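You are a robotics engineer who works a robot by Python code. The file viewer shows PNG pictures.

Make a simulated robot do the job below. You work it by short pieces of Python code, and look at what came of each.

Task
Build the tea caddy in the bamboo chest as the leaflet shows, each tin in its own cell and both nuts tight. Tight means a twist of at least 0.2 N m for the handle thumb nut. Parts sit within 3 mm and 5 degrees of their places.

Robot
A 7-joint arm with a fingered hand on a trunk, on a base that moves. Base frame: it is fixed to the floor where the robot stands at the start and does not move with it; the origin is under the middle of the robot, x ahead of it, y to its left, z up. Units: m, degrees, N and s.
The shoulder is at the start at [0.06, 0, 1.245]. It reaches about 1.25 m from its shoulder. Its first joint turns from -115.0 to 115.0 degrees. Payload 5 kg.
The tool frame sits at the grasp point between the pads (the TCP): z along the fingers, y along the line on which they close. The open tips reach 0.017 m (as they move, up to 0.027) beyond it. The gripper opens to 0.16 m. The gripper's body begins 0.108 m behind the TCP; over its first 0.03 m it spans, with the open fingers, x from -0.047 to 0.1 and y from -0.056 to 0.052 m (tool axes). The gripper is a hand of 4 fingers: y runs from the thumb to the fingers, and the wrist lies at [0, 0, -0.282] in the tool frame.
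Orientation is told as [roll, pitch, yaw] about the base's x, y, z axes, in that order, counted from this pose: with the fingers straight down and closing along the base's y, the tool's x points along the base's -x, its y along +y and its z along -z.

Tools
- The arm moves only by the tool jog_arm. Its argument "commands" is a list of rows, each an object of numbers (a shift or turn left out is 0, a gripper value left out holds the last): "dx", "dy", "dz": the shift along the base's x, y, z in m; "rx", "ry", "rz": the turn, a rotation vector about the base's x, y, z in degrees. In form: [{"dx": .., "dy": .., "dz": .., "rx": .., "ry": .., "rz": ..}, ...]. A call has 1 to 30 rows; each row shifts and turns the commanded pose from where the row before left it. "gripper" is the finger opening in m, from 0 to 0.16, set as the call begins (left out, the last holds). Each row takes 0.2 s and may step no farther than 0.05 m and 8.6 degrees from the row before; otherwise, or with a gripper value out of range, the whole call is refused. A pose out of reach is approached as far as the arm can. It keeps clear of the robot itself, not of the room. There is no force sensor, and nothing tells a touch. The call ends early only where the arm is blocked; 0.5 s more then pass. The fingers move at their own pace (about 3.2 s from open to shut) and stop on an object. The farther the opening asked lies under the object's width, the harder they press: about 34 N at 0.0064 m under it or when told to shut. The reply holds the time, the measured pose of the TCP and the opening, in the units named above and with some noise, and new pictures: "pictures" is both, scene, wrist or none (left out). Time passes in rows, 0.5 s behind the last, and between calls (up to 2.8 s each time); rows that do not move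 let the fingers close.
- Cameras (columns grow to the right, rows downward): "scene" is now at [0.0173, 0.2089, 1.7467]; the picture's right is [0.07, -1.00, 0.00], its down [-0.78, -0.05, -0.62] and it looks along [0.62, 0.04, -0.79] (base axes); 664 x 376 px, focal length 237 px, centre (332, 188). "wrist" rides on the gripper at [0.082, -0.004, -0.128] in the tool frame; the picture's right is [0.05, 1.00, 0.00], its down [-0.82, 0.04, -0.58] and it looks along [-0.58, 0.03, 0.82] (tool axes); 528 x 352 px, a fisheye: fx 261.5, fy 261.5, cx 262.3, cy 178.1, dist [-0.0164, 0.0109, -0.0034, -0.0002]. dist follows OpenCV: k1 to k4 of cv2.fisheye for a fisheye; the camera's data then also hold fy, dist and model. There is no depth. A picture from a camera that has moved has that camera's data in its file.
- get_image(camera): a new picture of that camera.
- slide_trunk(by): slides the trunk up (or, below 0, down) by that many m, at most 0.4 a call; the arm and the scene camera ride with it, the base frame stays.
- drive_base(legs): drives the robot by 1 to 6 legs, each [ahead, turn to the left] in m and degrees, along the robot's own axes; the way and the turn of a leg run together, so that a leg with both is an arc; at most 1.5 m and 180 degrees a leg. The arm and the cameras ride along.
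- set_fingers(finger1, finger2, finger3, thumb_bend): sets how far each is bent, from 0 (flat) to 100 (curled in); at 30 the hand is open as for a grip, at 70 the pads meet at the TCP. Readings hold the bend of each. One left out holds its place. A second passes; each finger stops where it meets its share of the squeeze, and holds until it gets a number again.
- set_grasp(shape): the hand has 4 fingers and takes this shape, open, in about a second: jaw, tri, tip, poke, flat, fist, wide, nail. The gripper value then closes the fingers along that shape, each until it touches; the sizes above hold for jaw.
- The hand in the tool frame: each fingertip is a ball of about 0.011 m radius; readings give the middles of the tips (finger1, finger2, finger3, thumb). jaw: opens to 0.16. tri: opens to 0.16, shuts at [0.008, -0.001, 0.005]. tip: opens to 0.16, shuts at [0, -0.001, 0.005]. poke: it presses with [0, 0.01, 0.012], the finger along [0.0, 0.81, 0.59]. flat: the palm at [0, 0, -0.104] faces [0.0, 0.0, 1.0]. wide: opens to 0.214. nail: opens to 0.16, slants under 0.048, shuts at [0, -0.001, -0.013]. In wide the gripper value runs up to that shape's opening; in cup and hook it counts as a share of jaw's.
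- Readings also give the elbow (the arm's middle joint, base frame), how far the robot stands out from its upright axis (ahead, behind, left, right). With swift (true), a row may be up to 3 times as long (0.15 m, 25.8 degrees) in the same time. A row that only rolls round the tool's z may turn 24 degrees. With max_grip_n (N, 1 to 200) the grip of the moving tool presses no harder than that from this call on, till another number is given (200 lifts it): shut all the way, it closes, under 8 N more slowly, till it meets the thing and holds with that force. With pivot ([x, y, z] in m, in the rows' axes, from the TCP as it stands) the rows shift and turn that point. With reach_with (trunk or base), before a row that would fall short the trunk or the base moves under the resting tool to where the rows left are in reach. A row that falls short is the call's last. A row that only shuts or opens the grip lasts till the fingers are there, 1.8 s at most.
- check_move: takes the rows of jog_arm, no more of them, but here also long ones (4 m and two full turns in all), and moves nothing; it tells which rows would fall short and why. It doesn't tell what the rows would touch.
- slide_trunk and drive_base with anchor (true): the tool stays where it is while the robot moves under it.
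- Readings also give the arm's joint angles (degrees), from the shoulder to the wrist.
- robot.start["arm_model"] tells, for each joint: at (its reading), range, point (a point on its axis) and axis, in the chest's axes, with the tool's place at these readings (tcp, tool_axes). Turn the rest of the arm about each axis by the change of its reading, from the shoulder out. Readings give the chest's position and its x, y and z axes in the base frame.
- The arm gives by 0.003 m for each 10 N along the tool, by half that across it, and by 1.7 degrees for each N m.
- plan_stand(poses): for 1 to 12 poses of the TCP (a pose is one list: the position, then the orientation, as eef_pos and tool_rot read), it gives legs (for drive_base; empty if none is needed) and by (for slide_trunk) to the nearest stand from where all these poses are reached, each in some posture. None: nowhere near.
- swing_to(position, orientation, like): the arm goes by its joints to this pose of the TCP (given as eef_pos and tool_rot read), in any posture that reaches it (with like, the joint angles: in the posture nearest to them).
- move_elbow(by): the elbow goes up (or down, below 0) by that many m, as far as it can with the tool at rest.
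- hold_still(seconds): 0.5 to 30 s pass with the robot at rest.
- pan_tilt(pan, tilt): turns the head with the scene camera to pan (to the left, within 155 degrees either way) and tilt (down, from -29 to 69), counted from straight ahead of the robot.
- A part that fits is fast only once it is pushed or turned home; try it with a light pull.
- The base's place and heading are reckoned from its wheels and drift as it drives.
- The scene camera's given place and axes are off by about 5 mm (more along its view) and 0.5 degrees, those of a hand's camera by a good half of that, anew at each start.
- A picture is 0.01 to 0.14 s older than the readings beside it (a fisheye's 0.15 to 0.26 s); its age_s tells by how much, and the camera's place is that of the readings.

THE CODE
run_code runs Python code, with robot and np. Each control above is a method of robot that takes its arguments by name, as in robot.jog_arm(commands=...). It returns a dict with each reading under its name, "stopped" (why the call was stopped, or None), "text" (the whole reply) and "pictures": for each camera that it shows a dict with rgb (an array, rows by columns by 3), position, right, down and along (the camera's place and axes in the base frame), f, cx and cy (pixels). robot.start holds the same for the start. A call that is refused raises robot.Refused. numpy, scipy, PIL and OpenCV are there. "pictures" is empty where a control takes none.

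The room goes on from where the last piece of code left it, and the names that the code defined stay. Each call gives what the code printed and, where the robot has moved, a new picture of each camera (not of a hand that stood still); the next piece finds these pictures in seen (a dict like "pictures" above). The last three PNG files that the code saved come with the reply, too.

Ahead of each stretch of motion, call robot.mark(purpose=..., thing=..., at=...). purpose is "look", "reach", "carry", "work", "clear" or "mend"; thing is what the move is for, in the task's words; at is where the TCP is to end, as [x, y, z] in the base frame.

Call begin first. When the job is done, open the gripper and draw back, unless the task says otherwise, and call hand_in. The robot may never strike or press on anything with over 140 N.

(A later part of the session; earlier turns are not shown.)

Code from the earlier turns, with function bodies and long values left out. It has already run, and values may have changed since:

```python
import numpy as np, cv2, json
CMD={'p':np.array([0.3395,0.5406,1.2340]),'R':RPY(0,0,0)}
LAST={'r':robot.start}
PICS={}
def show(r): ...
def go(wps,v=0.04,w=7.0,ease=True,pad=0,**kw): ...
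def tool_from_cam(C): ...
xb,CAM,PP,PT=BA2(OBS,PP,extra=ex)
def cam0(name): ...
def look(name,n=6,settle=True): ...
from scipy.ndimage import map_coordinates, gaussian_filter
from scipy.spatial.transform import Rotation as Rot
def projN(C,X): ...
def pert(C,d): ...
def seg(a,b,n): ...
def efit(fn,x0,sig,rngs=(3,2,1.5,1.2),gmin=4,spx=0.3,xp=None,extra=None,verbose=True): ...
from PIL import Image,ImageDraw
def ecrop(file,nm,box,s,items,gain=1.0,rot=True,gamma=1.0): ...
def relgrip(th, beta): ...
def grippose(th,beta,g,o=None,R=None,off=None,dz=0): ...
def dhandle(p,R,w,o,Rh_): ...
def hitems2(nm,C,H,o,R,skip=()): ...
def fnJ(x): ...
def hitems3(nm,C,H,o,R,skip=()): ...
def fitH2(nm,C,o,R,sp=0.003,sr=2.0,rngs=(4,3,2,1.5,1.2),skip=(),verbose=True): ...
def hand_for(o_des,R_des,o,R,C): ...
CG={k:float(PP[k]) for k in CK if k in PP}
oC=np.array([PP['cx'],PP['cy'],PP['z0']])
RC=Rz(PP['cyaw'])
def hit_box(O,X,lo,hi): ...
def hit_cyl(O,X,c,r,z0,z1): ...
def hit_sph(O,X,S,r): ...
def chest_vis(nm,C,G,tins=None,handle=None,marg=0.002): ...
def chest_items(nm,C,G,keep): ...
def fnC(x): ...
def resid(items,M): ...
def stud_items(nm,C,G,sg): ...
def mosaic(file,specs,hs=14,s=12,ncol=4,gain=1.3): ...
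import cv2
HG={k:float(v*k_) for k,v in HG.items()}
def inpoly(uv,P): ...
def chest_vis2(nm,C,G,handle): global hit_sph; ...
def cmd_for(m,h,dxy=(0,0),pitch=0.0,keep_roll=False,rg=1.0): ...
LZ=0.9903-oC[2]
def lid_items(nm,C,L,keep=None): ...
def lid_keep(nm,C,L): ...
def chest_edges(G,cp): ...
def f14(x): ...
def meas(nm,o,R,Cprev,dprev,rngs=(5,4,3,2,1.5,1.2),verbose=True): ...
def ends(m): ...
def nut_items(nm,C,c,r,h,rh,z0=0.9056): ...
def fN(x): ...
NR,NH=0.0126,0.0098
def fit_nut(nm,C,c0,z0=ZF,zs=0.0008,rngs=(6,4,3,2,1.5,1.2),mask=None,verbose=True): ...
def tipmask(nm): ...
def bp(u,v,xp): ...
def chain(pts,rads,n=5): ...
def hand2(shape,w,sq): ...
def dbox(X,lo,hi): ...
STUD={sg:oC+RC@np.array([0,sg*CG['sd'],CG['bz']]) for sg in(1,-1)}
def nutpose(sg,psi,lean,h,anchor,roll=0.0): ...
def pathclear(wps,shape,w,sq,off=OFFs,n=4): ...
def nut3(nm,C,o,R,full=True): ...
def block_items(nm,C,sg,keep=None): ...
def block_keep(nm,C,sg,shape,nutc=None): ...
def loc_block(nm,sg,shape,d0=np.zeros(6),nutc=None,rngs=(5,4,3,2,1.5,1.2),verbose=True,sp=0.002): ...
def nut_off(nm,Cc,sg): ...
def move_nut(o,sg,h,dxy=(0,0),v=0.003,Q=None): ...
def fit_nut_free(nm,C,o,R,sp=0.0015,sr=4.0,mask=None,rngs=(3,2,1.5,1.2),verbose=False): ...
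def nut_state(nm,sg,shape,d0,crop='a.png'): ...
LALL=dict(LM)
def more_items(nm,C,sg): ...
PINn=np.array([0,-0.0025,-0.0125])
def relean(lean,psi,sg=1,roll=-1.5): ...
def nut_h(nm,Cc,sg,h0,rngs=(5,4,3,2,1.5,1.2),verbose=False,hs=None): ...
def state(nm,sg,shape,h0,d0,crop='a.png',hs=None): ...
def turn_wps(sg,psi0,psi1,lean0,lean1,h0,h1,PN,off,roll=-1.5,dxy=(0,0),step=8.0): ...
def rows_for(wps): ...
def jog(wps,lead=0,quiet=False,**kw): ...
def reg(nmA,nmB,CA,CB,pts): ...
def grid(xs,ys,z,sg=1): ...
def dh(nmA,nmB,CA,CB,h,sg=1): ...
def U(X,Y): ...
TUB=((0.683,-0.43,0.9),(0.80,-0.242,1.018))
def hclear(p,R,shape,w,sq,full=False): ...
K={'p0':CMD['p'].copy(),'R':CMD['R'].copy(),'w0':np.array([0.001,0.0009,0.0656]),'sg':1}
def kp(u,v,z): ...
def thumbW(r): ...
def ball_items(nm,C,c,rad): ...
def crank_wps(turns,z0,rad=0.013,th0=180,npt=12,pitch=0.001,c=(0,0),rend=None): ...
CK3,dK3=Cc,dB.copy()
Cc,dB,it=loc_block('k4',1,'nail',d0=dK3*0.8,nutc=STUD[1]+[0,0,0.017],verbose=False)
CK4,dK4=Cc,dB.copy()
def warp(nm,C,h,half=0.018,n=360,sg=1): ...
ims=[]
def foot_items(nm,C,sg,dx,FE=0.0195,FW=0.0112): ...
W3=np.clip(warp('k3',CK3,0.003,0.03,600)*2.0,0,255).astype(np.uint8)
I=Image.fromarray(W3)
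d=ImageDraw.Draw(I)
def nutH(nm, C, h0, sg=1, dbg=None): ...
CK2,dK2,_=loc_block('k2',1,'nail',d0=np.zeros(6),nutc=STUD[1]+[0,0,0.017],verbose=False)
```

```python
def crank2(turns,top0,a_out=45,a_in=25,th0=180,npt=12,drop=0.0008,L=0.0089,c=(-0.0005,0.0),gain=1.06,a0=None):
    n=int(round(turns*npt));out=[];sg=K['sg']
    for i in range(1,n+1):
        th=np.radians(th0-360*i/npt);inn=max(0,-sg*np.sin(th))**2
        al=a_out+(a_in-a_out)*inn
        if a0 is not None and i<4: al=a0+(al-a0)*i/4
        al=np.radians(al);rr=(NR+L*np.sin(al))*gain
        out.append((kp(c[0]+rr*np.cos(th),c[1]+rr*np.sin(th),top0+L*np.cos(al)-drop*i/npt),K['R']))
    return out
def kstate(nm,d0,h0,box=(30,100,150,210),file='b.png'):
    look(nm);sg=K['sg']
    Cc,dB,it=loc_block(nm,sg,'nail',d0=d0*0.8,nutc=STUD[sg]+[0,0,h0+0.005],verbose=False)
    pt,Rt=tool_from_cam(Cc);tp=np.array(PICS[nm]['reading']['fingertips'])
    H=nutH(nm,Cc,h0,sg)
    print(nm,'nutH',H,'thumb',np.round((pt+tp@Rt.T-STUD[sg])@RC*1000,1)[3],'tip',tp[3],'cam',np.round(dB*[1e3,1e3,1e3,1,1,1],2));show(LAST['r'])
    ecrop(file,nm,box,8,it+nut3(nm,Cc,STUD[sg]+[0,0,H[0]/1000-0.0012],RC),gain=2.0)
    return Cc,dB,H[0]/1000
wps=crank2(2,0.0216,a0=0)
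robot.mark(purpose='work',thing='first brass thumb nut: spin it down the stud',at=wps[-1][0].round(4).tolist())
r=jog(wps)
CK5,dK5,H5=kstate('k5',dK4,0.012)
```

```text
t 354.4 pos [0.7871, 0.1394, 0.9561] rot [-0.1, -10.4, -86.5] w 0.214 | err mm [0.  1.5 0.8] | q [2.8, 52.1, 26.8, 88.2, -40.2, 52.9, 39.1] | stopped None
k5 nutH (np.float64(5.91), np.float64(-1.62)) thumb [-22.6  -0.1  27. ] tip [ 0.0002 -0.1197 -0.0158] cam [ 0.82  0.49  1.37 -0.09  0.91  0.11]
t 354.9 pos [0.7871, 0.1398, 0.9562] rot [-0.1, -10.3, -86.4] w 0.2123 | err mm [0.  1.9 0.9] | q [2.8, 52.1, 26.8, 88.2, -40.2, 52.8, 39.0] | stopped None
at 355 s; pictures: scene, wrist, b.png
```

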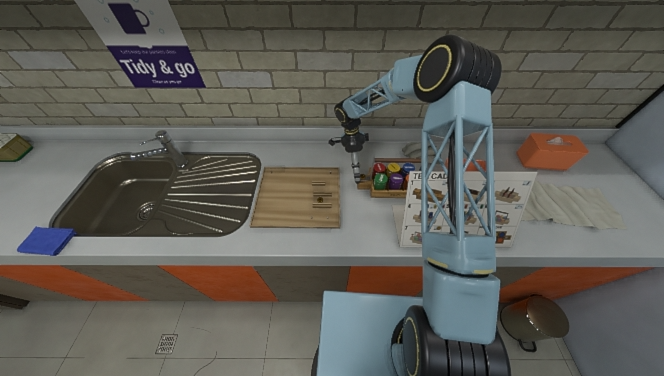

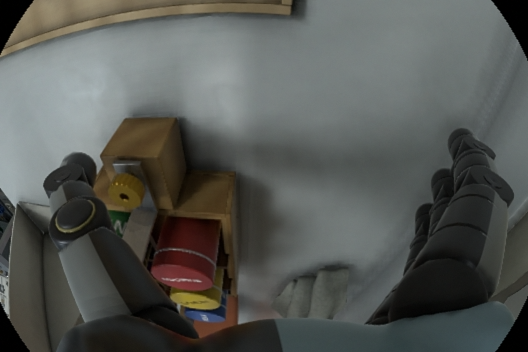

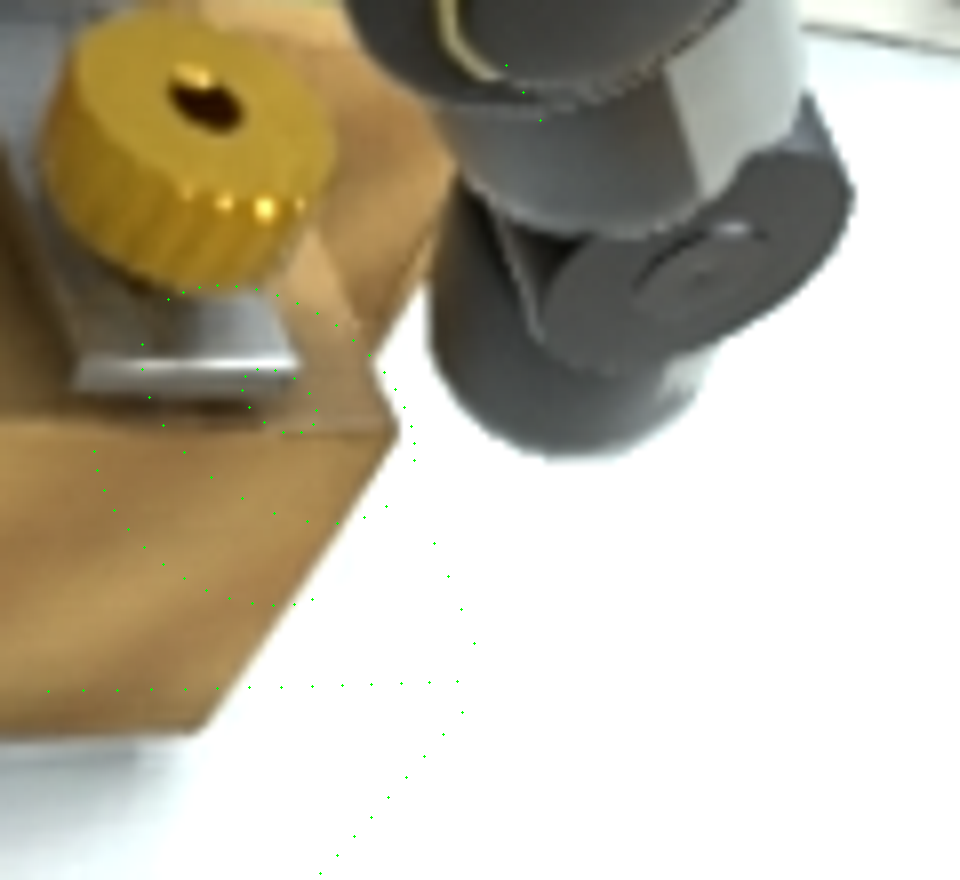

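```python
Image.fromarray(np.clip(np.asarray(PICS['k5']['rgb'])*1.6,0,255).astype(np.uint8)).crop((30,90,290,352)).resize((1040,1048),Image.BICUBIC).rotate(180).save('a.png')
```

```text
at 355 s; pictures: a.png
```

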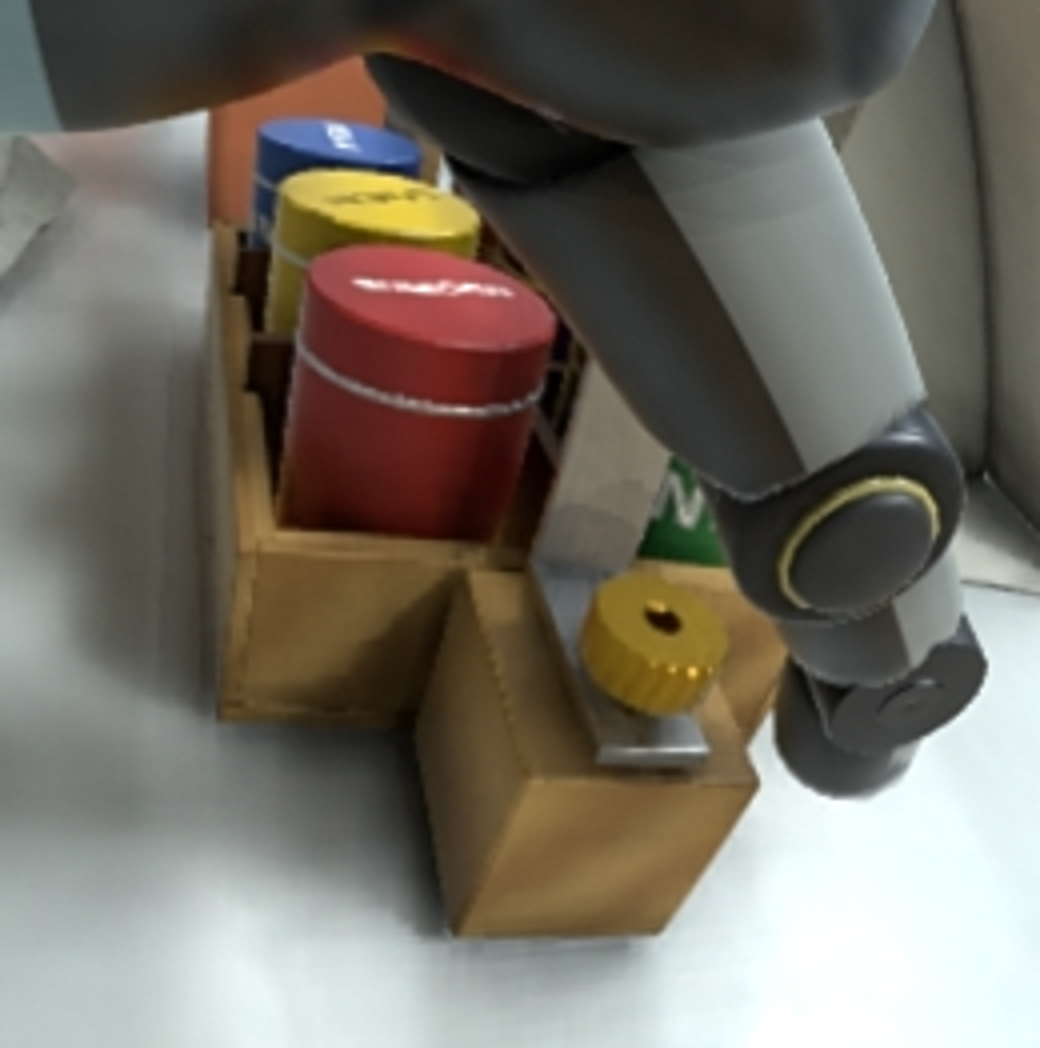

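```python
print(PP,CG,LALL,LZ)
oC0,RC0=oC.copy(),RC.copy();YAW0=np.degrees(np.arctan2(RC[1,0],RC[0,0]))
def set_chest(o,yaw):
    global oC,RC
    oC=np.array(o,float);RC=Rot.from_euler('z',yaw,degrees=True).as_matrix();PP['cyaw']=yaw
    for s in(1,-1): STUD[s]=oC+RC@np.array([0,s*CG['sd'],CG['bz']])
def chest_yaw(): return np.degrees(np.arctan2(RC[1,0],RC[0,0]))
def place_by_stud(sg,S,yaw):
    R=Rot.from_euler('z',yaw,degrees=True).as_matrix();set_chest(S-R@np.array([0,sg*CG['sd'],CG['bz']]),yaw)
def fit_chest(nm,C,sg,x0,h0=0.012,rngs=(6,5,4,3,2,1.5,1.2),shape='nail',verbose=True):
    S0=STUD[sg].copy();y0=chest_yaw()
    def put(x): place_by_stud(sg,S0+np.r_[x[0],x[1],0],y0+x[2])
    put(x0);kp_=block_keep(nm,C,sg,shape,STUD[sg]+[0,0,h0+0.005])
    def f(x):
        put(x[:3]);C2=pert(C,np.r_[0,0,x[3],x[4],x[5],0]);return block_items(nm,C2,sg,kp_)
    x,sd,M=efit(f,np.r_[x0,0,0,0],[0.01,0.01,3,0.0007,0.15,0.15],rngs=rngs,verbose=verbose)
    it=f(x);print('shift',np.round(x*[1e3,1e3,1,1e3,1,1],2),'oC',np.round(oC,4),'yaw',round(chest_yaw(),2));return it,x
Cm=pert(cam0('k5'),(dK3+dK4)/2)
set_chest(oC0,YAW0)
it,x=fit_chest('k5',Cm,1,[0.002,-0.032,0])
ecrop('a.png','k5',(70,100,260,290),5,it+more_items('k5',it[0][1],1)+nut3('k5',it[0][1],STUD[1]+[0,0,0.0115],RC),gain=1.6)
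```

```text
{'cx': np.float64(0.7034634522398131), 'cy': np.float64(-0.0029264862450777075), 'cyaw': np.float64(3.4987547882799634), 'z0': np.float64(0.9011440821545103), 'H': np.float64(0.04566358528717781), 'a': np.float64(0.09979746906063916), 'b': np.float64(0.06834573808338738), 't': np.float64(0.007711239600826315), 'bl': np.float64(0.1557163190822513), 'bw': np.float64(0.023598737623656392), 'bz': np.float64(0.04552232859953983), 'sd': np.float64(0.13899225887920555), 'sh': np.float64(0.013320410917714784), 'g': np.float64(0.031597047926548424), 'ldx': np.float64(0.6888510541050611), 'ldy': np.float64(0.3170060084485367), 'tyaw': np.float64(2.977370971459268), 'ldl': np.float64(0.0954923023548235), 'dtop': np.float64(0.9613466621736821), 'dbot': np.float64(0.9063159538421786), 'ax': np.float64(0.6305629604192937), 'ay': np.float64(0.28121683299105693), 'bx': np.float64(0.5708839333789896), 'by': np.float64(0.27786295543952055), 'cl': np.float64(0.06392429298970288), 'ctop': np.float64(0.9610238238143015), 'th': np.float64(0.004717020559300928)} {'a': 0.10015426138478259, 'b': 0.06865925141346946, 't': 0.007939103977275073, 'H': 0.04565851913954413, 'bl': 0.15586631338622947, 'bw': 0.02337113046311915, 'bz': 0.04602072972598309, 'sd': 0.1388, 'sh': 0.016, 'sr': 0.0029} {'green': (np.float64(-0.030851383272186183), np.float64(0.0620482015662868), np.float64(0.025682112395616113)), 'red': (np.float64(0.03110341512986856), np.float64(0.06281538618682604), np.float64(0.025682112395616113)), 'orange': (np.float64(-0.03191614021813756), np.float64(-0.06517845161009496), np.float64(0.025682112395616113)), 'blue': (np.float64(0.03211357425990349), np.float64(-0.06419985557128126), np.float64(0.025682112395616113)), 'purple': (-0.0308, -0.0015, 0.0257), 'yellow': (0.0312,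 0.001, 0.0257)} 0.08915591784548971
k5/te 14/14 -0.76~0.39 | k5/be 14/14 0.24~0.18 | k5/t+ 11/14 -0.12~0.32 | k5/v+ 12/12 -0.46~0.23 | k5/b+ 12/12 -0.75~0.22 | k5/wb+ 7/12 0.11~0.20 | k5/wv+ 10/10 -0.09~0.50 | k5/r+ 13/14 0.30~0.48 | k5/t- 3/4 0.90~0.22 | k5/v- 12/12 0.16~0.03 | k5/wv- 1/4 0.26~0.00 | k5/r- 2/7 0.89~0.02
shift [  5.82 -25.54  -0.67  -1.62  -0.57  -0.32] oC [ 0.7077 -0.0286  0.9011] yaw 2.83
at 355 s; pictures: a.png
```

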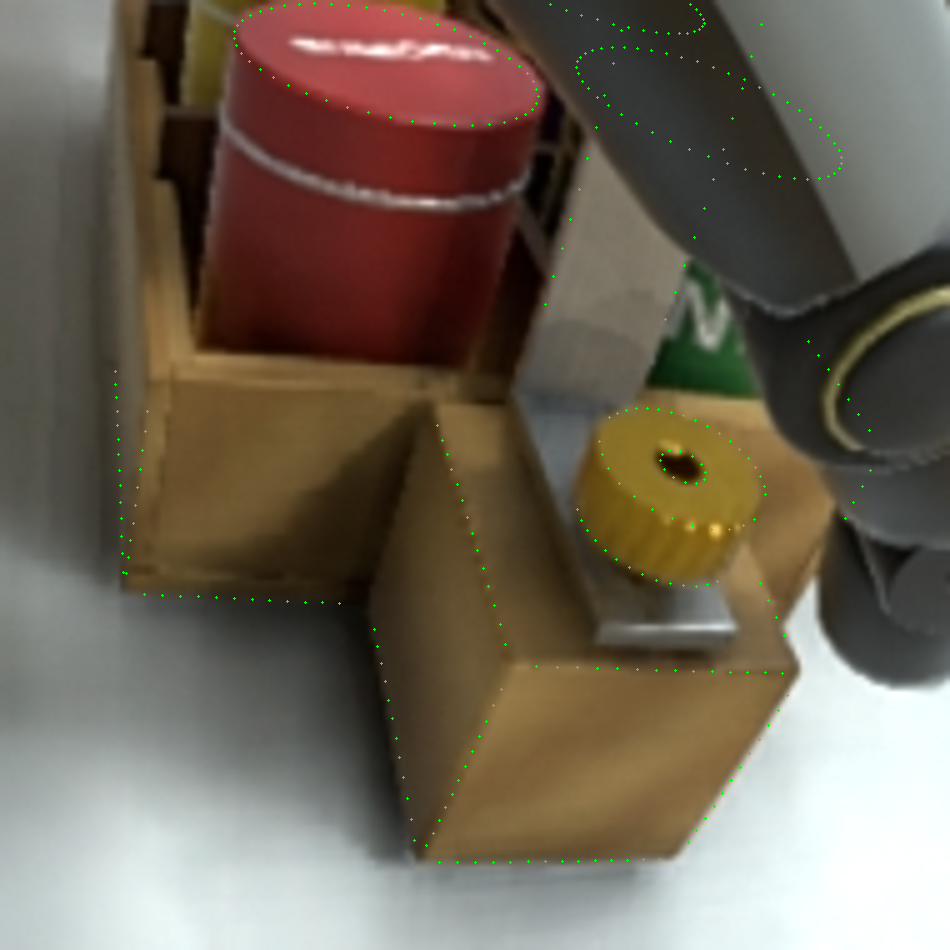

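```python
CK5=it[0][1];oC1,YAW1=oC.copy(),chest_yaw()
def foot3(nm,C,sg,dx,z=0.0028):
    o=STUD[sg]+RC@np.array([dx[0],dx[1],0]);FE=HG['Lf']-HG['Lh'];FW=0.011
    E={'fe':seg((-FW+0.002,sg*FE,z),(FW-0.002,sg*FE,z),12),'feb':seg((-FW+0.002,sg*FE,z-0.0028),(FW-0.002,sg*FE,z-0.0028),12),'fl':seg((-FW,sg*0.004,z),(-FW,sg*(FE-0.001),z),8),
       'fr':seg((FW,-sg*0.032,z),(FW,sg*(FE-0.001),z),20),'frb':seg((FW,-sg*0.032,z-0.0028),(FW,sg*(FE-0.001),z-0.0028),20)}
    return [(nm,C,o+X@RC.T,T@RC.T,k) for k,(X,T) in E.items()]
def nutfit(nm,C,sg,h0,free=False):
    def f(x): return [i for i in nut3(nm,C,STUD[sg]+RC@np.array(x),RC) if i[4]!='near']
    dv=RC.T@(C['position']-STUD[sg]);dv=dv[:2]/np.linalg.norm(dv[:2])
    x,sd,M=efit(f,[0,0,h0],[0.002,0.002,0.005],rngs=(3,2,1.5,1.2),extra=lambda x:[x[:2]@dv/0.00002]);return x,f(x)
set_chest(oC0,YAW0);x2,i2=nutfit('k2',CK2,1,0.0121);ecrop('a.png','k2',(75,90,165,170),10,i2+foot3('k2',CK2,1,(0,0)),gain=1.5);print(x2*1000,nutH('k2',CK2,0.013))
set_chest(oC1,YAW1);x5,i5=nutfit('k5',CK5,1,0.0115);ecrop('b.png','k5',(90,145,180,225),10,i5+foot3('k5',CK5,1,(0,0)),gain=1.7);print(x5*1000,nutH('k5',CK5,0.013))
```

```text
k2/far 18/18 0.18~0.32 | k2/hole 12/12 0.02~0.15 | k2/bot 14/14 0.30~0.21
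[ 0.4784 -0.5491 12.5696] (np.float64(14.05), np.float64(-0.44))
k5/far 16/18 0.16~0.45 | k5/hole 12/12 0.11~0.36 | k5/bot 14/14 0.11~0.29
[ 0.4799 -0.3395 11.3697] (np.float64(12.42), np.float64(-0.92))
at 355 s; pictures: a.png, b.png
```

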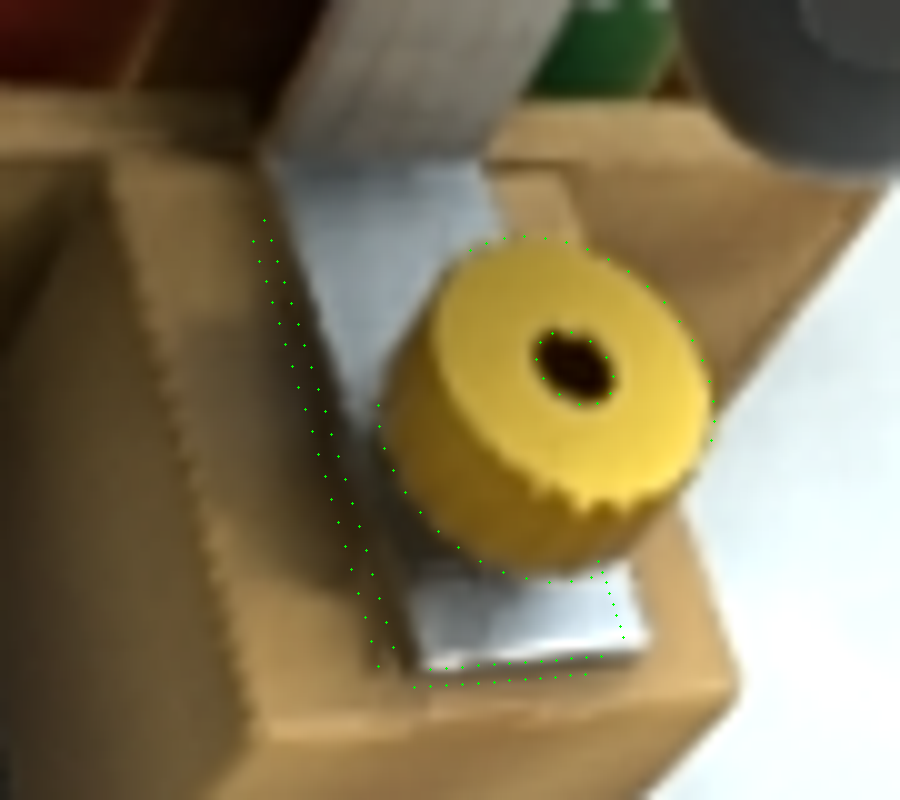

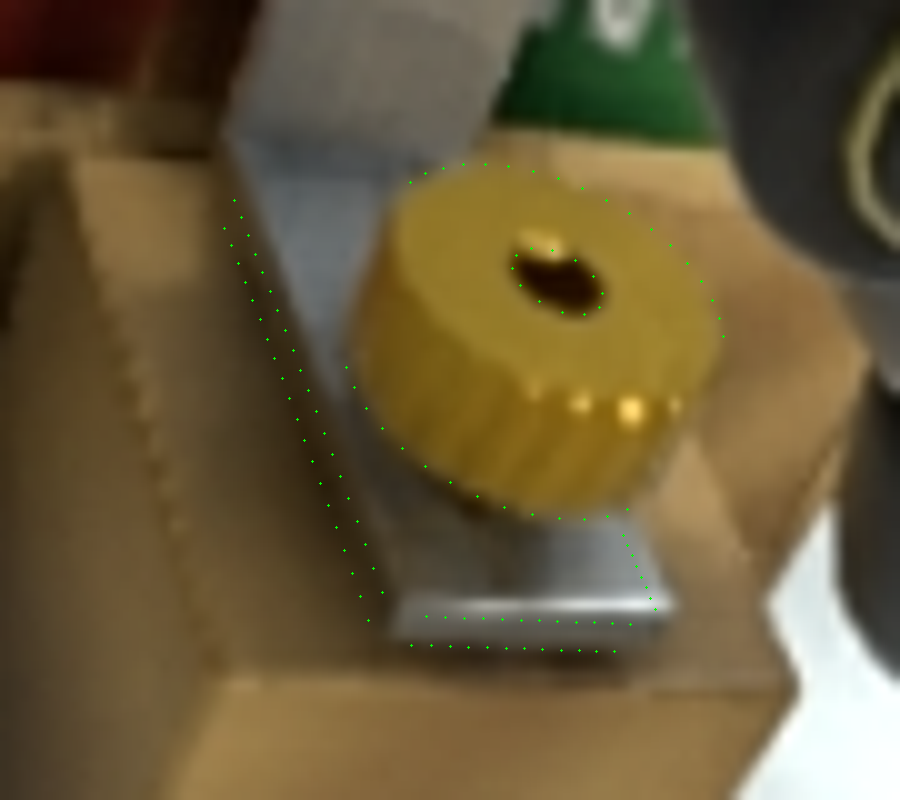

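```python
set_chest(oC0,YAW0)
for nm,P in list(PICS.items())[-40:]:
    try:
        if 'dist' not in P: print(nm,'scene');continue
        C=cam0(nm);print(nm,P['reading']['time'],P['reading']['shape'],np.round((C['position']-STUD[1])@RC*1000),np.round(P['reading']['tool_rot']))
    except Exception as e: print(nm,e)
set_chest(oC1,YAW1)
```

```text
h11 246.0 jaw [-28. 256. 216.] [ 27.  33. -74.]
h12 249.3 jaw [-28. 257. 214.] [ 27.  33. -74.]
h13 251.4 jaw [-28. 258. 243.] [ 27.  33. -74.]
h14 256.2 jaw [ -64. -134.  318.] [ 26.  34. -77.]
h15 258.8 jaw [ -61. -138.  281.] [ 26.  35. -75.]
h15_0 258.8 jaw [ -61. -138.  281.] [ 26.  35. -75.]
h15_1 258.8 jaw [ -61. -138.  281.] [ 26.  35. -75.]
h15_2 258.8 jaw [ -61. -138.  281.] [ 26.  35. -75.]
h16 261.8 jaw [ -59. -139.  276.] [ 26.  36. -76.]
h17 263.4 jaw [ -60. -138.  275.] [ 26.  36. -76.]
h18 265.4 jaw [ -61. -137.  268.] [ 26.  36. -76.]
h19 267.5 jaw [ -64. -139.  258.] [ 27.  36. -76.]
h20 270.4 jaw [ -64. -137.  256.] [ 27.  36. -76.]
n1 276.1 tip [-148.  186.  136.] [  0. -20.   8.]
n2 280.8 tip [-145.  198.   85.] [ -0. -20.   3.]
n3 282.5 tip [-144.  198.   71.] [ -0. -20.   3.]
n4 284.1 tip [-147.  199.   73.] [ -0. -20.   3.]
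n5 287.4 tip [-147.  198.   73.] [ -0. -20.   3.]
n6 289.5 tip [-146.  199.   88.] [ -0. -20.   3.]
n7 298.5 nail [-121.  199.  108.] [-0. -8.  3.]
n8 300.5 nail [-119.  195.   78.] [ 1. -8.  3.]
n9 302.4 nail [-121.  197.   74.] [ 1. -8.  3.]
n10 304.8 nail [-120.  196.   74.] [ 2. -8.  3.]
n11 306.6 nail [-120.  198.   95.] [ 1. -8.  3.]
n12 311.1 nail [-41.  99. 138.] [  1. -12. -68.]
n13 313.0 nail [-40.  96. 128.] [  1. -12. -68.]
n14 315.0 nail [-42.  98. 124.] [  1. -12. -68.]
n15 317.1 nail [-39.  95. 123.] [  1. -12. -68.]
n16 318.5 nail [-41.  94. 121.] [  1. -12. -68.]
n17 320.0 nail [-41.  93. 121.] [  1. -12. -68.]
n18 321.8 nail [-40.  94. 119.] [  1. -12. -68.]
n19 324.0 nail [-40.  99. 110.] [  2. -16. -69.]
t1 326.1 nail [ 49. 108.  96.] [   2.  -22. -116.]
t2 329.9 nail [-79.  89.  95.] [  1. -22. -48.]
t3 333.5 nail [ 50. 109.  95.] [   2.  -22. -116.]
k1 339.0 fingers [111. 100. 161.] [ -0. -10. -86.]
k2 341.5 wide [111. 100. 161.] [ -0. -10. -86.]
k3 343.1 wide [ 99.  98. 130.] [ -0. -10. -86.]
k4 349.2 wide [ 99.  99. 125.] [ -1. -10. -86.]
k5 354.9 wide [ 90.  99. 119.] [ -0. -10. -86.]
at 355 s; pictures: none, as the robot has not moved
```

```python
set_chest(oC0,YAW0);CAM={}
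for nm,h in(('n12',0.035),('t2',0.017),('t3',0.017)):
    CAM[nm],d_,_=loc_block(nm,1,'nail',d0=np.array([0.002,0,0,0,0,0]),nutc=STUD[1]+[0,0,h],verbose=False);print(nm,np.round(d_*[1e3,1e3,1e3,1,1,1],2))
CAM['k2']=CK2
def wplot(nm,C,z,g=1.7,sg=1):
    W=np.clip(warp(nm,C,z,0.03,480,sg)*g,0,255).astype(np.uint8);I=Image.fromarray(W);d=ImageDraw.Draw(I)
    P=lambda u,v:((u+0.03)/0.06*479,(0.03-v)/0.06*479)
    for u in(-0.0112,0.0112):
        for v in np.arange(-0.03,0.0134,0.002): d.point(P(u,sg*v),fill=(0,255,0));d.point((P(u,sg*v)[0],P(u,sg*v)[1]+1),fill=(0,255,0))
    for u in np.arange(-0.0112,0.0113,0.0016): d.point(P(u,sg*0.0133),fill=(0,255,0));d.point((P(u,sg*0.0133)[0]+1,P(u,sg*0.0133)[1]),fill=(0,255,0))
    d.text((5,5),nm,fill=(255,0,0));return np.array(I)
Image.fromarray(np.vstack([np.hstack([wplot(n,CAM[n],0.003) for n in('n12','t2')]),np.hstack([wplot(n,CAM[n],0.003) for n in('t3','k2')])])).save('a.png')
set_chest(oC1,YAW1)
```

```text
n12 [ 1.94  0.64 -2.12 -0.66  0.14 -0.46]
t2 [ 0.65 -0.89  0.69  0.06  0.63  0.18]
t3 [-0.74 -0.01 -2.88 -0.94 -0.33  0.39]
at 355 s; pictures: a.png
```

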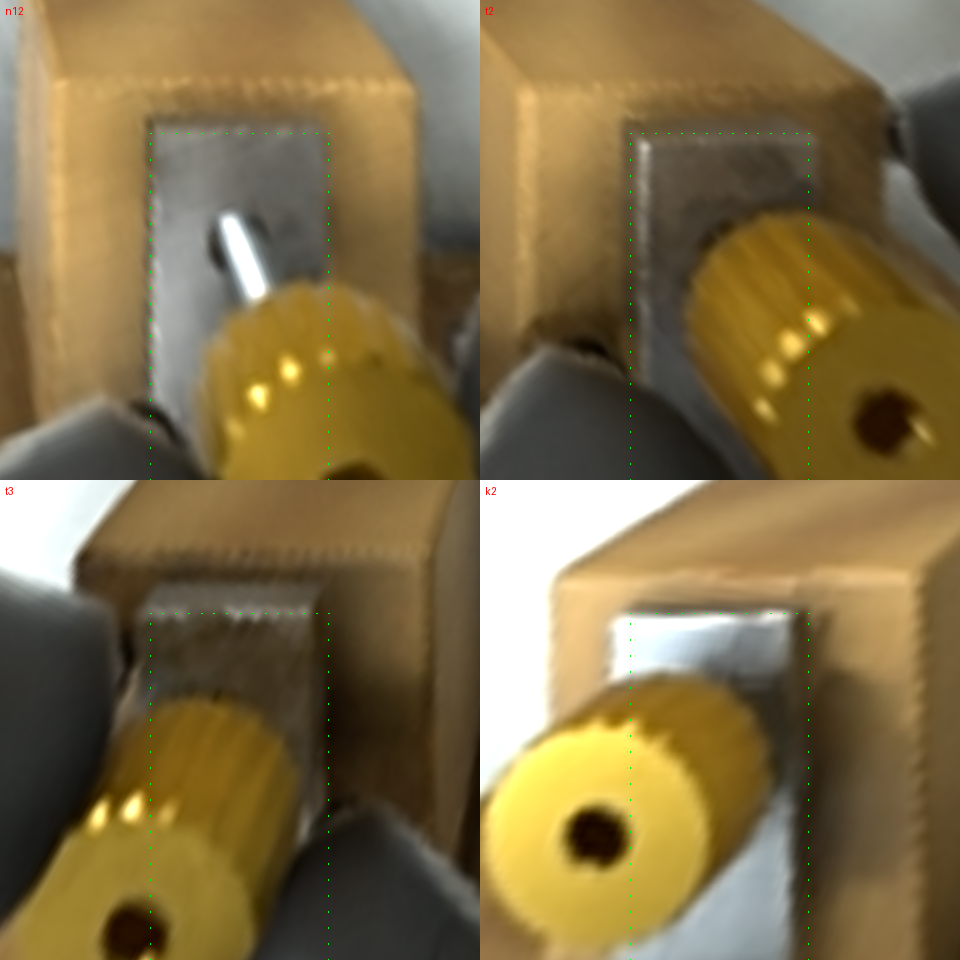

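```python
set_chest(oC0,YAW0);ims=[]
for nm in('n1','n3','n6','n7','n9','n11'):
    C=cam0(nm);uv=projN(C,STUD[1])[0];print(nm,np.round(uv))
    u,v=int(uv[0]),int(uv[1])
    I=Image.fromarray(np.clip(np.asarray(PICS[nm]['rgb'])*1.5,0,255).astype(np.uint8)).crop((u-35,v-30,u+35,v+30)).resize((490,420),Image.BICUBIC).rotate(180);ims.append(np.array(I))
Image.fromarray(np.vstack([np.hstack(ims[:3]),np.hstack(ims[3:])])).save('a.png')
set_chest(oC1,YAW1)
```

```text
n1 [ 48. 129.]
n3 [ 27. 195.]
n6 [ 34. 182.]
n7 [ 27. 184.]
n9 [  7. 218.]
n11 [ 18. 198.]
at 355 s; pictures: a.png
```

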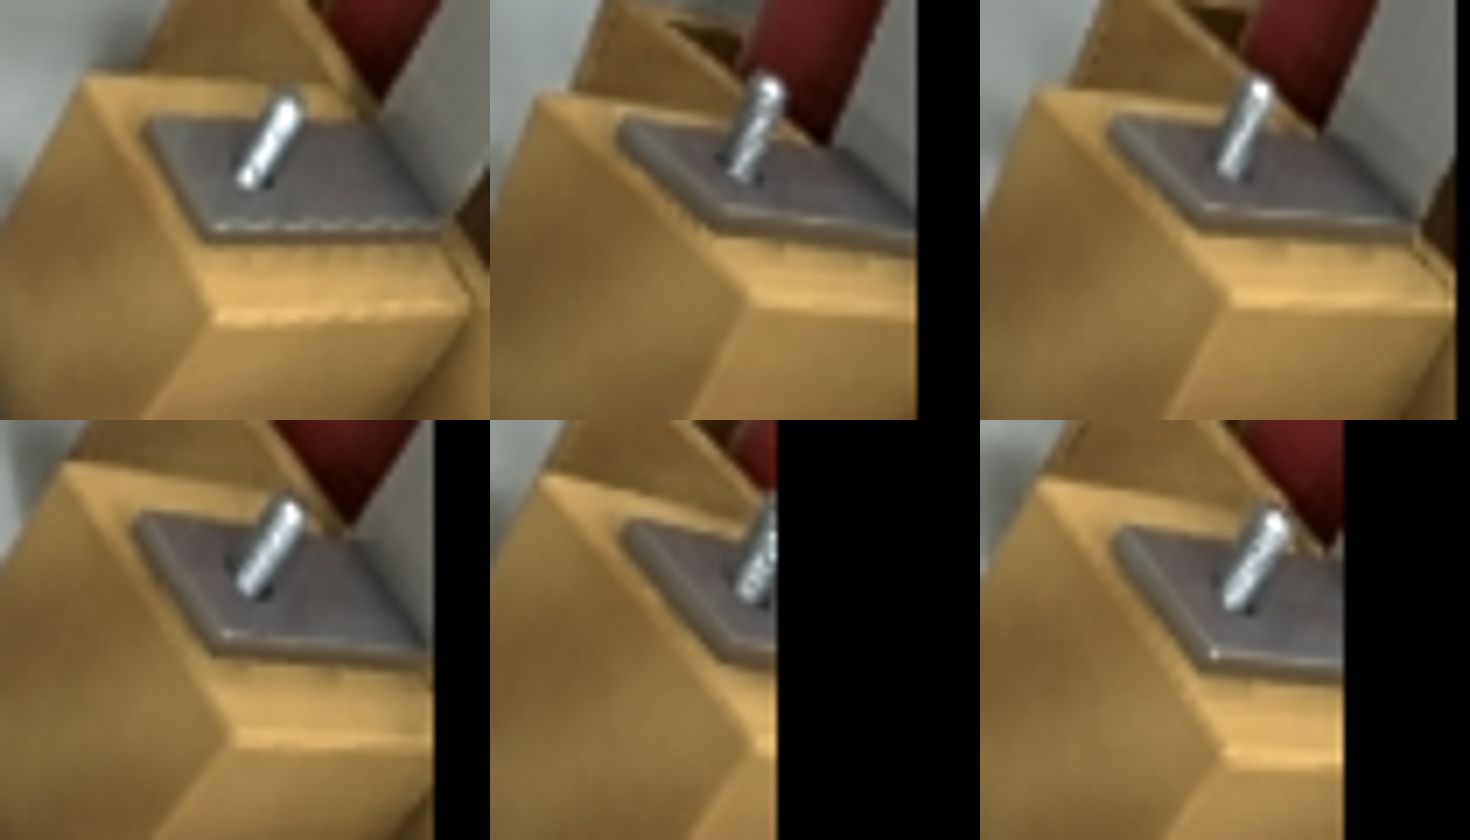

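```python
set_chest(oC0,YAW0);ims=[]
def foot4(nm,C,sg,z,du=0,dv=0):
    o=STUD[sg]+RC@np.array([du,dv,0]);FE=0.0133;FW=0.011
    E={'fe':seg((-FW,sg*FE,z),(FW,sg*FE,z),8),'fl':seg((-FW,-sg*0.035,z),(-FW,sg*FE,z),14),'fr':seg((FW,-sg*0.035,z),(FW,sg*FE,z),14),'flb':seg((-FW,-sg*0.035,z-0.003),(-FW,sg*FE,z-0.003),14)}
    return [(nm,C,o+X@RC.T,T@RC.T,k) for k,(X,T) in E.items()]
for nm in('n3','n6'):
    C,d_,it=loc_block(nm,1,'tip',d0=np.array([0.001,0,0,0,0,0]));uv=projN(C,STUD[1])[0];u,v=int(uv[0]),int(uv[1])
    ecrop('t.png',nm,(max(0,u-30),v-25,max(0,u-30)+65,v+25),14,it+foot4(nm,C,1,0.003,-0.0005)+stud_items(nm,C,CG,1),gain=1.5);ims.append(np.array(Image.open('t.png')))
Image.fromarray(np.vstack(ims)).save('a.png')
set_chest(oC1,YAW1)
```

```text
n3/te 14/14 -0.12~0.36 | n3/be 11/14 0.09~0.62 | n3/t+ 14/14 -0.75~0.73 | n3/v+ 12/12 -0.58~0.14 | n3/wv+ 4/4 0.05~0.05 | n3/r+ 6/7 0.25~0.86 | n3/t- 9/14 -0.02~0.24 | n3/v- 12/12 0.36~0.13 | n3/b- 12/12 0.19~0.63 | n3/wb- 6/12 -0.58~0.42 | n3/wv- 0/10 0.00~0.00 | n3/r- 0/14 0.00~0.00
cam corr [-2.34 -1.86 -0.95 -0.58  0.15  0.5 ] sd [0.39 0.53 0.43]
n6/te 14/14 0.33~0.45 | n6/be 14/14 -0.12~0.53 | n6/t+ 13/14 -0.31~0.33 | n6/v+ 12/12 -0.86~0.19 | n6/wv+ 5/5 -0.13~0.03 | n6/r+ 8/8 -0.26~0.12 | n6/t- 13/14 0.02~0.25 | n6/v- 12/12 0.24~0.20 | n6/b- 12/12 0.10~0.26 | n6/wb- 11/12 -0.71~0.32 | n6/wv- 0/10 0.00~0.00 | n6/r- 0/14 0.00~0.00
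cam corr [-0.08 -4.34  0.9  -0.09  0.92  0.56] sd [0.38 0.5  0.43]
at 355 s; pictures: t.png, a.png
```

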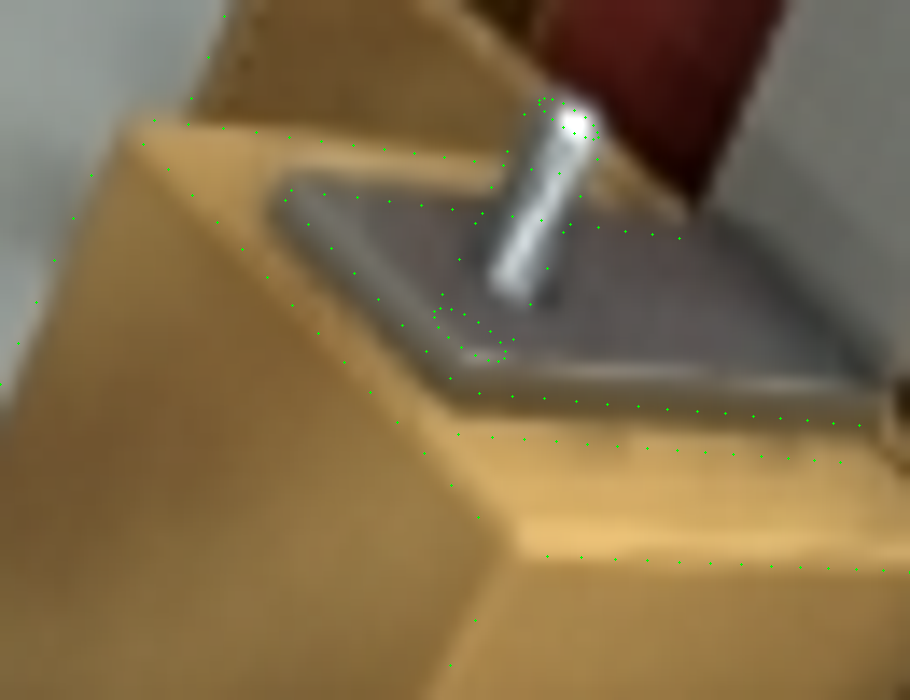

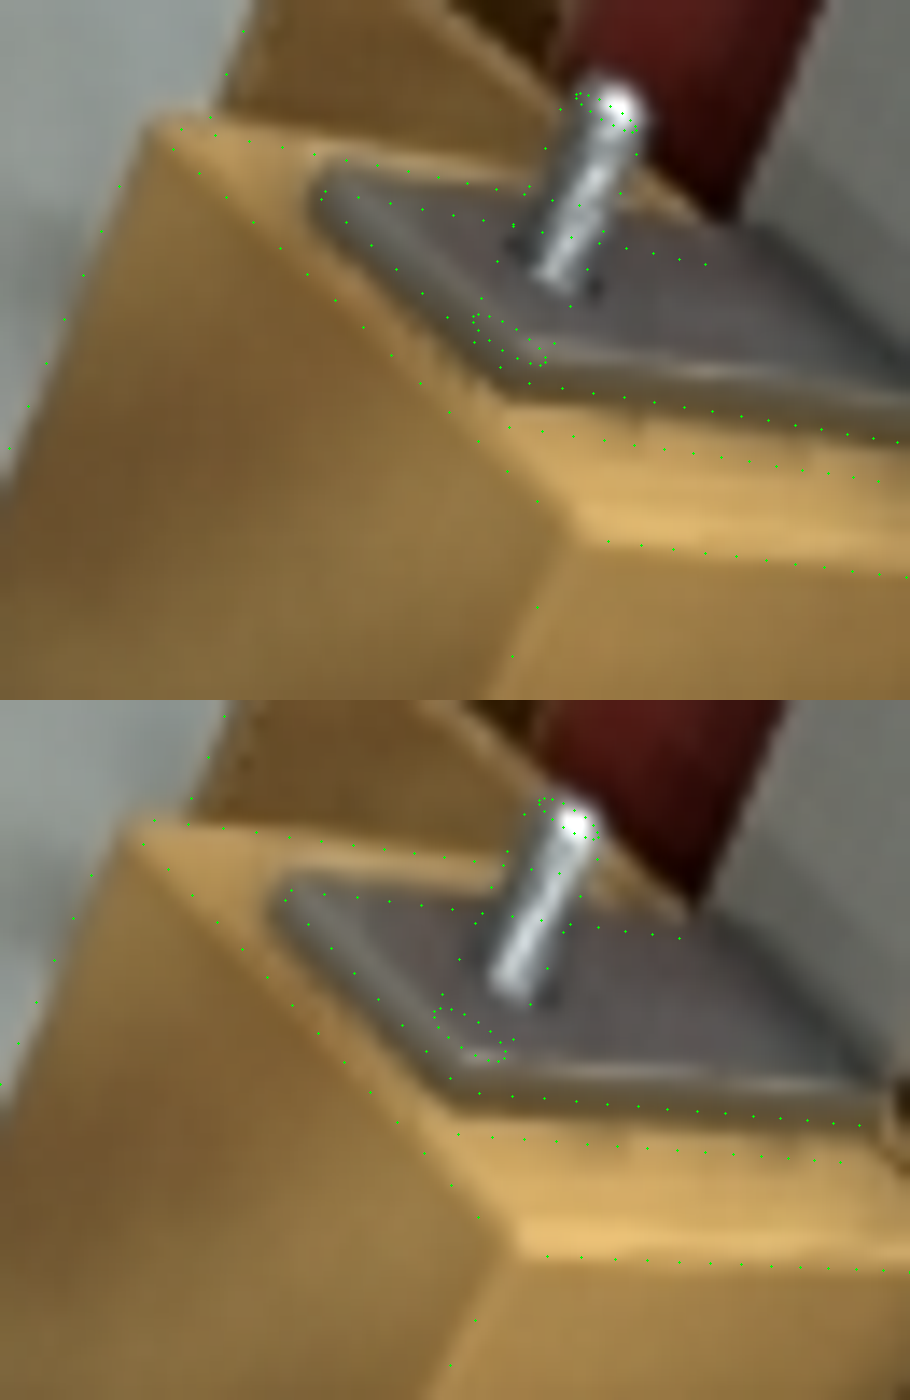

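```python
print(TUB)
for lab,(o,y) in {'orig':(oC0,YAW0),'now':(oC1,YAW1)}.items():
    set_chest(o,y)
    for psi,lean in((30,22),(15,16),(0,12),(-15,16),(-28,22)):
        p,R=nutpose(-1,psi,lean,0.016,PINn);print(lab,psi,lean,hclear(p,R,'nail',0.033,False))
set_chest(oC1,YAW1)
pt,Rt=tool_from_cam(CK5);tp=np.array(PICS['k5']['reading']['fingertips']);print(np.round((pt+tp@Rt.T-STUD[1])@RC*1000,1),pt-CMD['p'])
```

```text
((0.683, -0.43, 0.9), (0.8, -0.242, 1.018))
orig 30 22 [('block', 4), ('foot', 6), ('upright', 14)]
orig 15 16 [('block', 4), ('upright', 8), ('foot', 8)]
orig 0 12 [('block', 4), ('upright', 5), ('bar', 5)]
orig -15 16 [('block', 4), ('upright', 8), ('foot', 8)]
orig -28 22 [('block', 4), ('tub', 5), ('foot', 6)]
now 30 22 [('block', 4), ('foot', 6), ('tub', 8)]
now 15 16 [('block', 4), ('upright', 8), ('foot', 8)]
now 0 12 [('block', 4), ('upright', 5), ('bar', 5)]
now -15 16 [('tub', -1), ('block', 4), ('upright', 8)]
now -28 22 [('tub', -21), ('block', 4), ('foot', 6)]
[[214.9  55.4  14.7]
 [214.6  26.   20.1]
 [215.3  -3.9  25. ]
 [-23.7  24.7  24.5]] [ 0.0085 -0.0006  0.0003]
at 355 s; pictures: none, as the robot has not moved
```

```python
K['p0']=CMD['p'].copy();K['w0']=np.array([-0.0233+0.0005,0.0255,0.0263])
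robot.mark(purpose='mend',thing='first brass thumb nut: thumb back on its top',at=kp(-0.012,0,0.035).round(4).tolist())
r=go([(kp(-0.021,0.017,0.036),K['R']),(kp(-0.0135,0.003,0.038),K['R']),(kp(-0.012,0,0.0355),K['R'])],v=0.01)
CK6,dK6,H6=kstate('k6',dK3,0.0125)
```

```text
t 356.2 pos [0.7983, 0.1159, 0.9641] rot [-0.2, -10.3, -86.4] w 0.2122 | err mm [-0.8  2.9 -0.4] | q [4.7, 51.9, 26.7, 87.1, -39.6, 53.6, 36.2] | stopped None
k6 nutH (np.float64(11.14), np.float64(-0.91)) thumb [-12.9  -1.3  34.6] tip [ 0.0002 -0.1197 -0.0158] cam [ 5.32 -2.79  0.49  0.07  0.61 -0.21]
t 356.7 pos [0.7983, 0.1158, 0.9641] rot [-0.2, -10.3, -86.4] w 0.2128 | err mm [-0.8  2.8 -0.4] | q [4.6, 51.9, 26.7, 87.1, -39.6, 53.7, 36.2] | stopped None
at 357 s; pictures: scene, wrist, b.png
```

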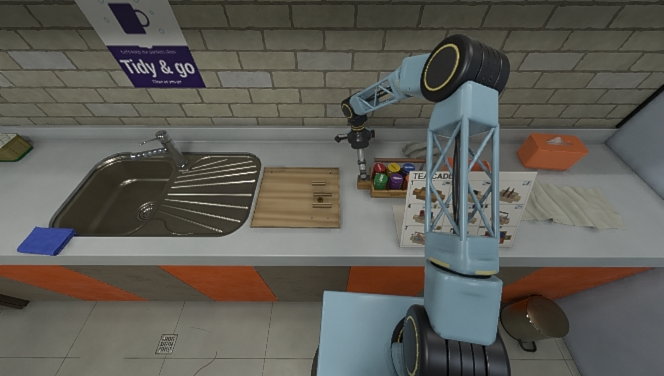

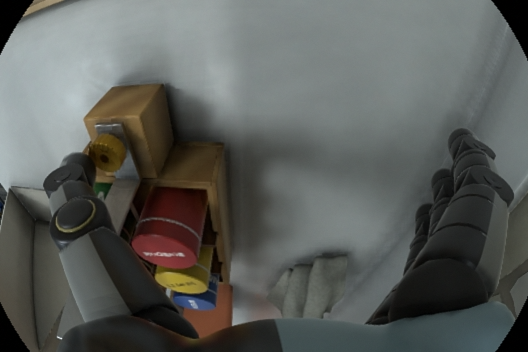

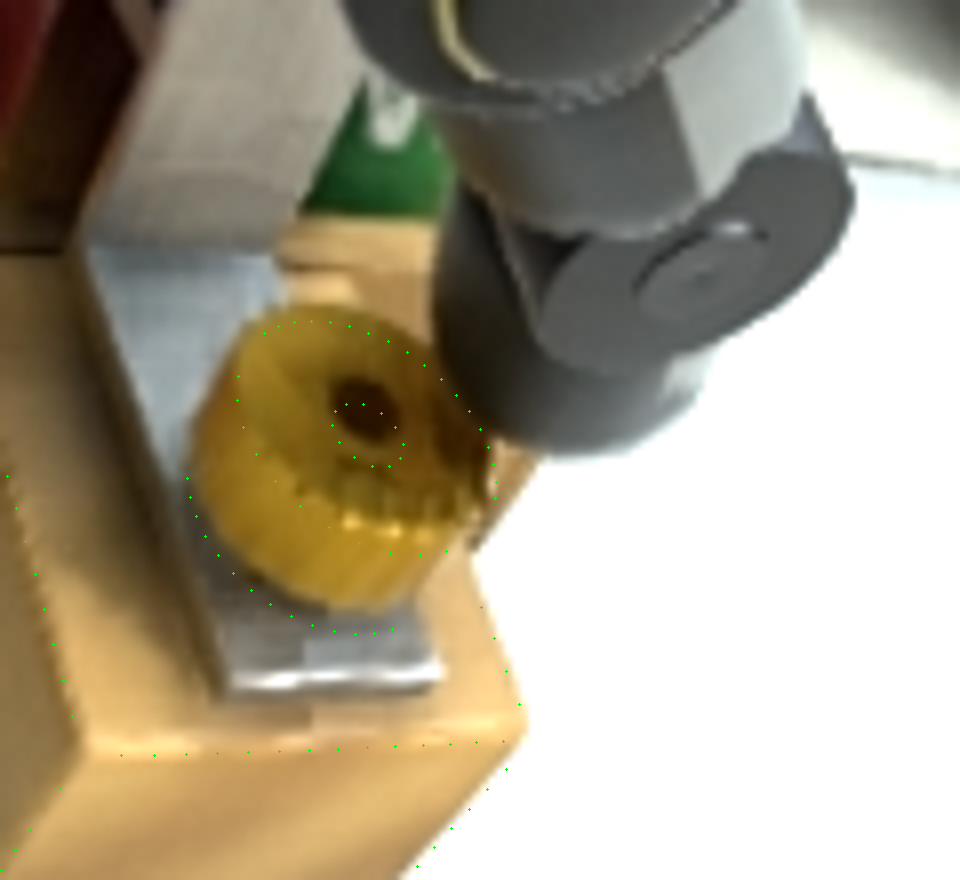

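```python
def nutfit2(nm,C,sg,hs,verbose=False):
    pt,Rt=tool_from_cam(C);c=pt+Rt@np.array(PICS[nm]['reading']['fingertips'][3]);uv0=projN(C,c)[0];rad=0.013/np.linalg.norm(c-C['position'])*261.5+4
    best=None
    for h0 in hs:
        def it0(x): return [i for i in nut3(nm,C,STUD[sg]+RC@np.array(x),RC) if i[4]!='near']
        keep=[np.linalg.norm(projN(C,i[2])-uv0,axis=1)>rad for i in it0([0,0,h0])]
        f=lambda x:[(a,b,X[k],T[k],l) for (a,b,X,T,l),k in zip(it0(x),keep) if k.any()]
        dv=RC.T@(C['position']-STUD[sg]);dv=dv[:2]/np.linalg.norm(dv[:2])
        x,sd,M=efit(f,[0,0,h0],[0.002,0.002,0.005],rngs=(2,1.5,1.2),extra=lambda x:[x[:2]@dv/0.00002],verbose=verbose)
        q=np.concatenate([np.where(ok,np.minimum(np.abs(((projN(C,X)-e)*nn).sum(1)),1.5),1.5) for (_,C,X,T,l),(e,nn,ok) in zip(f(x),M)]).mean()
        if best is None or q<best[0]: best=(q,x,f(x))
    return best
hs=np.arange(0.009,0.0141,0.001)
set_chest(oC0,YAW0)
for nm,C in(('k2',CK2),('k3',CK3),('k4',CK4)): q,x,_=nutfit2(nm,C,1,hs);print(nm,round(q,2),np.round(x*1000,2))
set_chest(oC1,YAW1)
for nm,C in(('k5',CK5),('k6',CK6)): q,x,_=nutfit2(nm,C,1,hs);print(nm,round(q,2),np.round(x*1000,2))
```

```text
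k2 0.24 [ 0.48 -0.55 12.57]
k3 0.36 [ 0.72 -0.75 12.7 ]
k4 0.37 [ 0.73 -0.77 12.41]
k5 0.36 [ 0.48 -0.34 11.37]
k6 0.32 [ 0.75 -0.77 11.91]
at 357 s; pictures: none, as the robot has not moved
```

```python
def kstate(nm,d0,h0,box=(30,100,150,210),file='b.png',refit=True):
    look(nm);sg=K['sg']
    Cc,dB,it=loc_block(nm,sg,'nail',d0=d0,nutc=STUD[sg]+[0,0,h0+0.005],verbose=False,rngs=(7,5,4,3,2,1.5,1.2),sp=0.003)
    pt,Rt=tool_from_cam(Cc);tp=np.array(PICS[nm]['reading']['fingertips'])
    q,x,itn=nutfit2(nm,Cc,sg,h0+np.arange(-0.003,0.0011,0.001))
    print(nm,'nut',np.round(x*1000,2),'q',round(q,2),'thumb',np.round((pt+tp@Rt.T-STUD[sg])@RC*1000,1)[3],'tip',tp[3],'cam',np.round(dB*[1e3,1e3,1e3,1,1,1],2));show(LAST['r'])
    ecrop(file,nm,box,8,it+itn,gain=2.0)
    return Cc,dB,x[2]
cK=(0.0005,0.0012)
wps=[(kp(-0.0115,0.001,0.0305),K['R']),(kp(-0.0115,0.001,0.0268),K['R'])]+crank_wps(2,0.0268,rad=0.013,c=cK,rend=0.012)
robot.mark(purpose='work',thing='first brass thumb nut: spin it down the stud',at=wps[-1][0].round(4).tolist())
r=jog(wps)
CK7,dK7,H7=kstate('k7',dK6,0.012)
```

```text
t 362.4 pos [0.7993, 0.1145, 0.959] rot [-2.2, -10.2, -85.7] w 0.2142 | err mm [-0.3  0.3  5.2] | q [4.5, 53.2, 26.8, 85.2, -38.4, 55.7, 34.2] | stopped None
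k7 nut [ 0.59 -0.62 10.68] q 0.25 thumb [-12.2  -1.8  32.6] tip [ 0.0001 -0.12   -0.0164] cam [ 5.19 -3.33  0.38 -0.19  0.67 -0.3 ]
t 362.9 pos [0.7999, 0.1171, 0.9585] rot [-2.0, -10.1, -85.8] w 0.2126 | err mm [0.3 2.9 4.7] | q [4.5, 53.2, 26.8, 85.3, -38.4, 55.5, 34.2] | stopped None
at 363 s; pictures: scene, wrist, b.png
```

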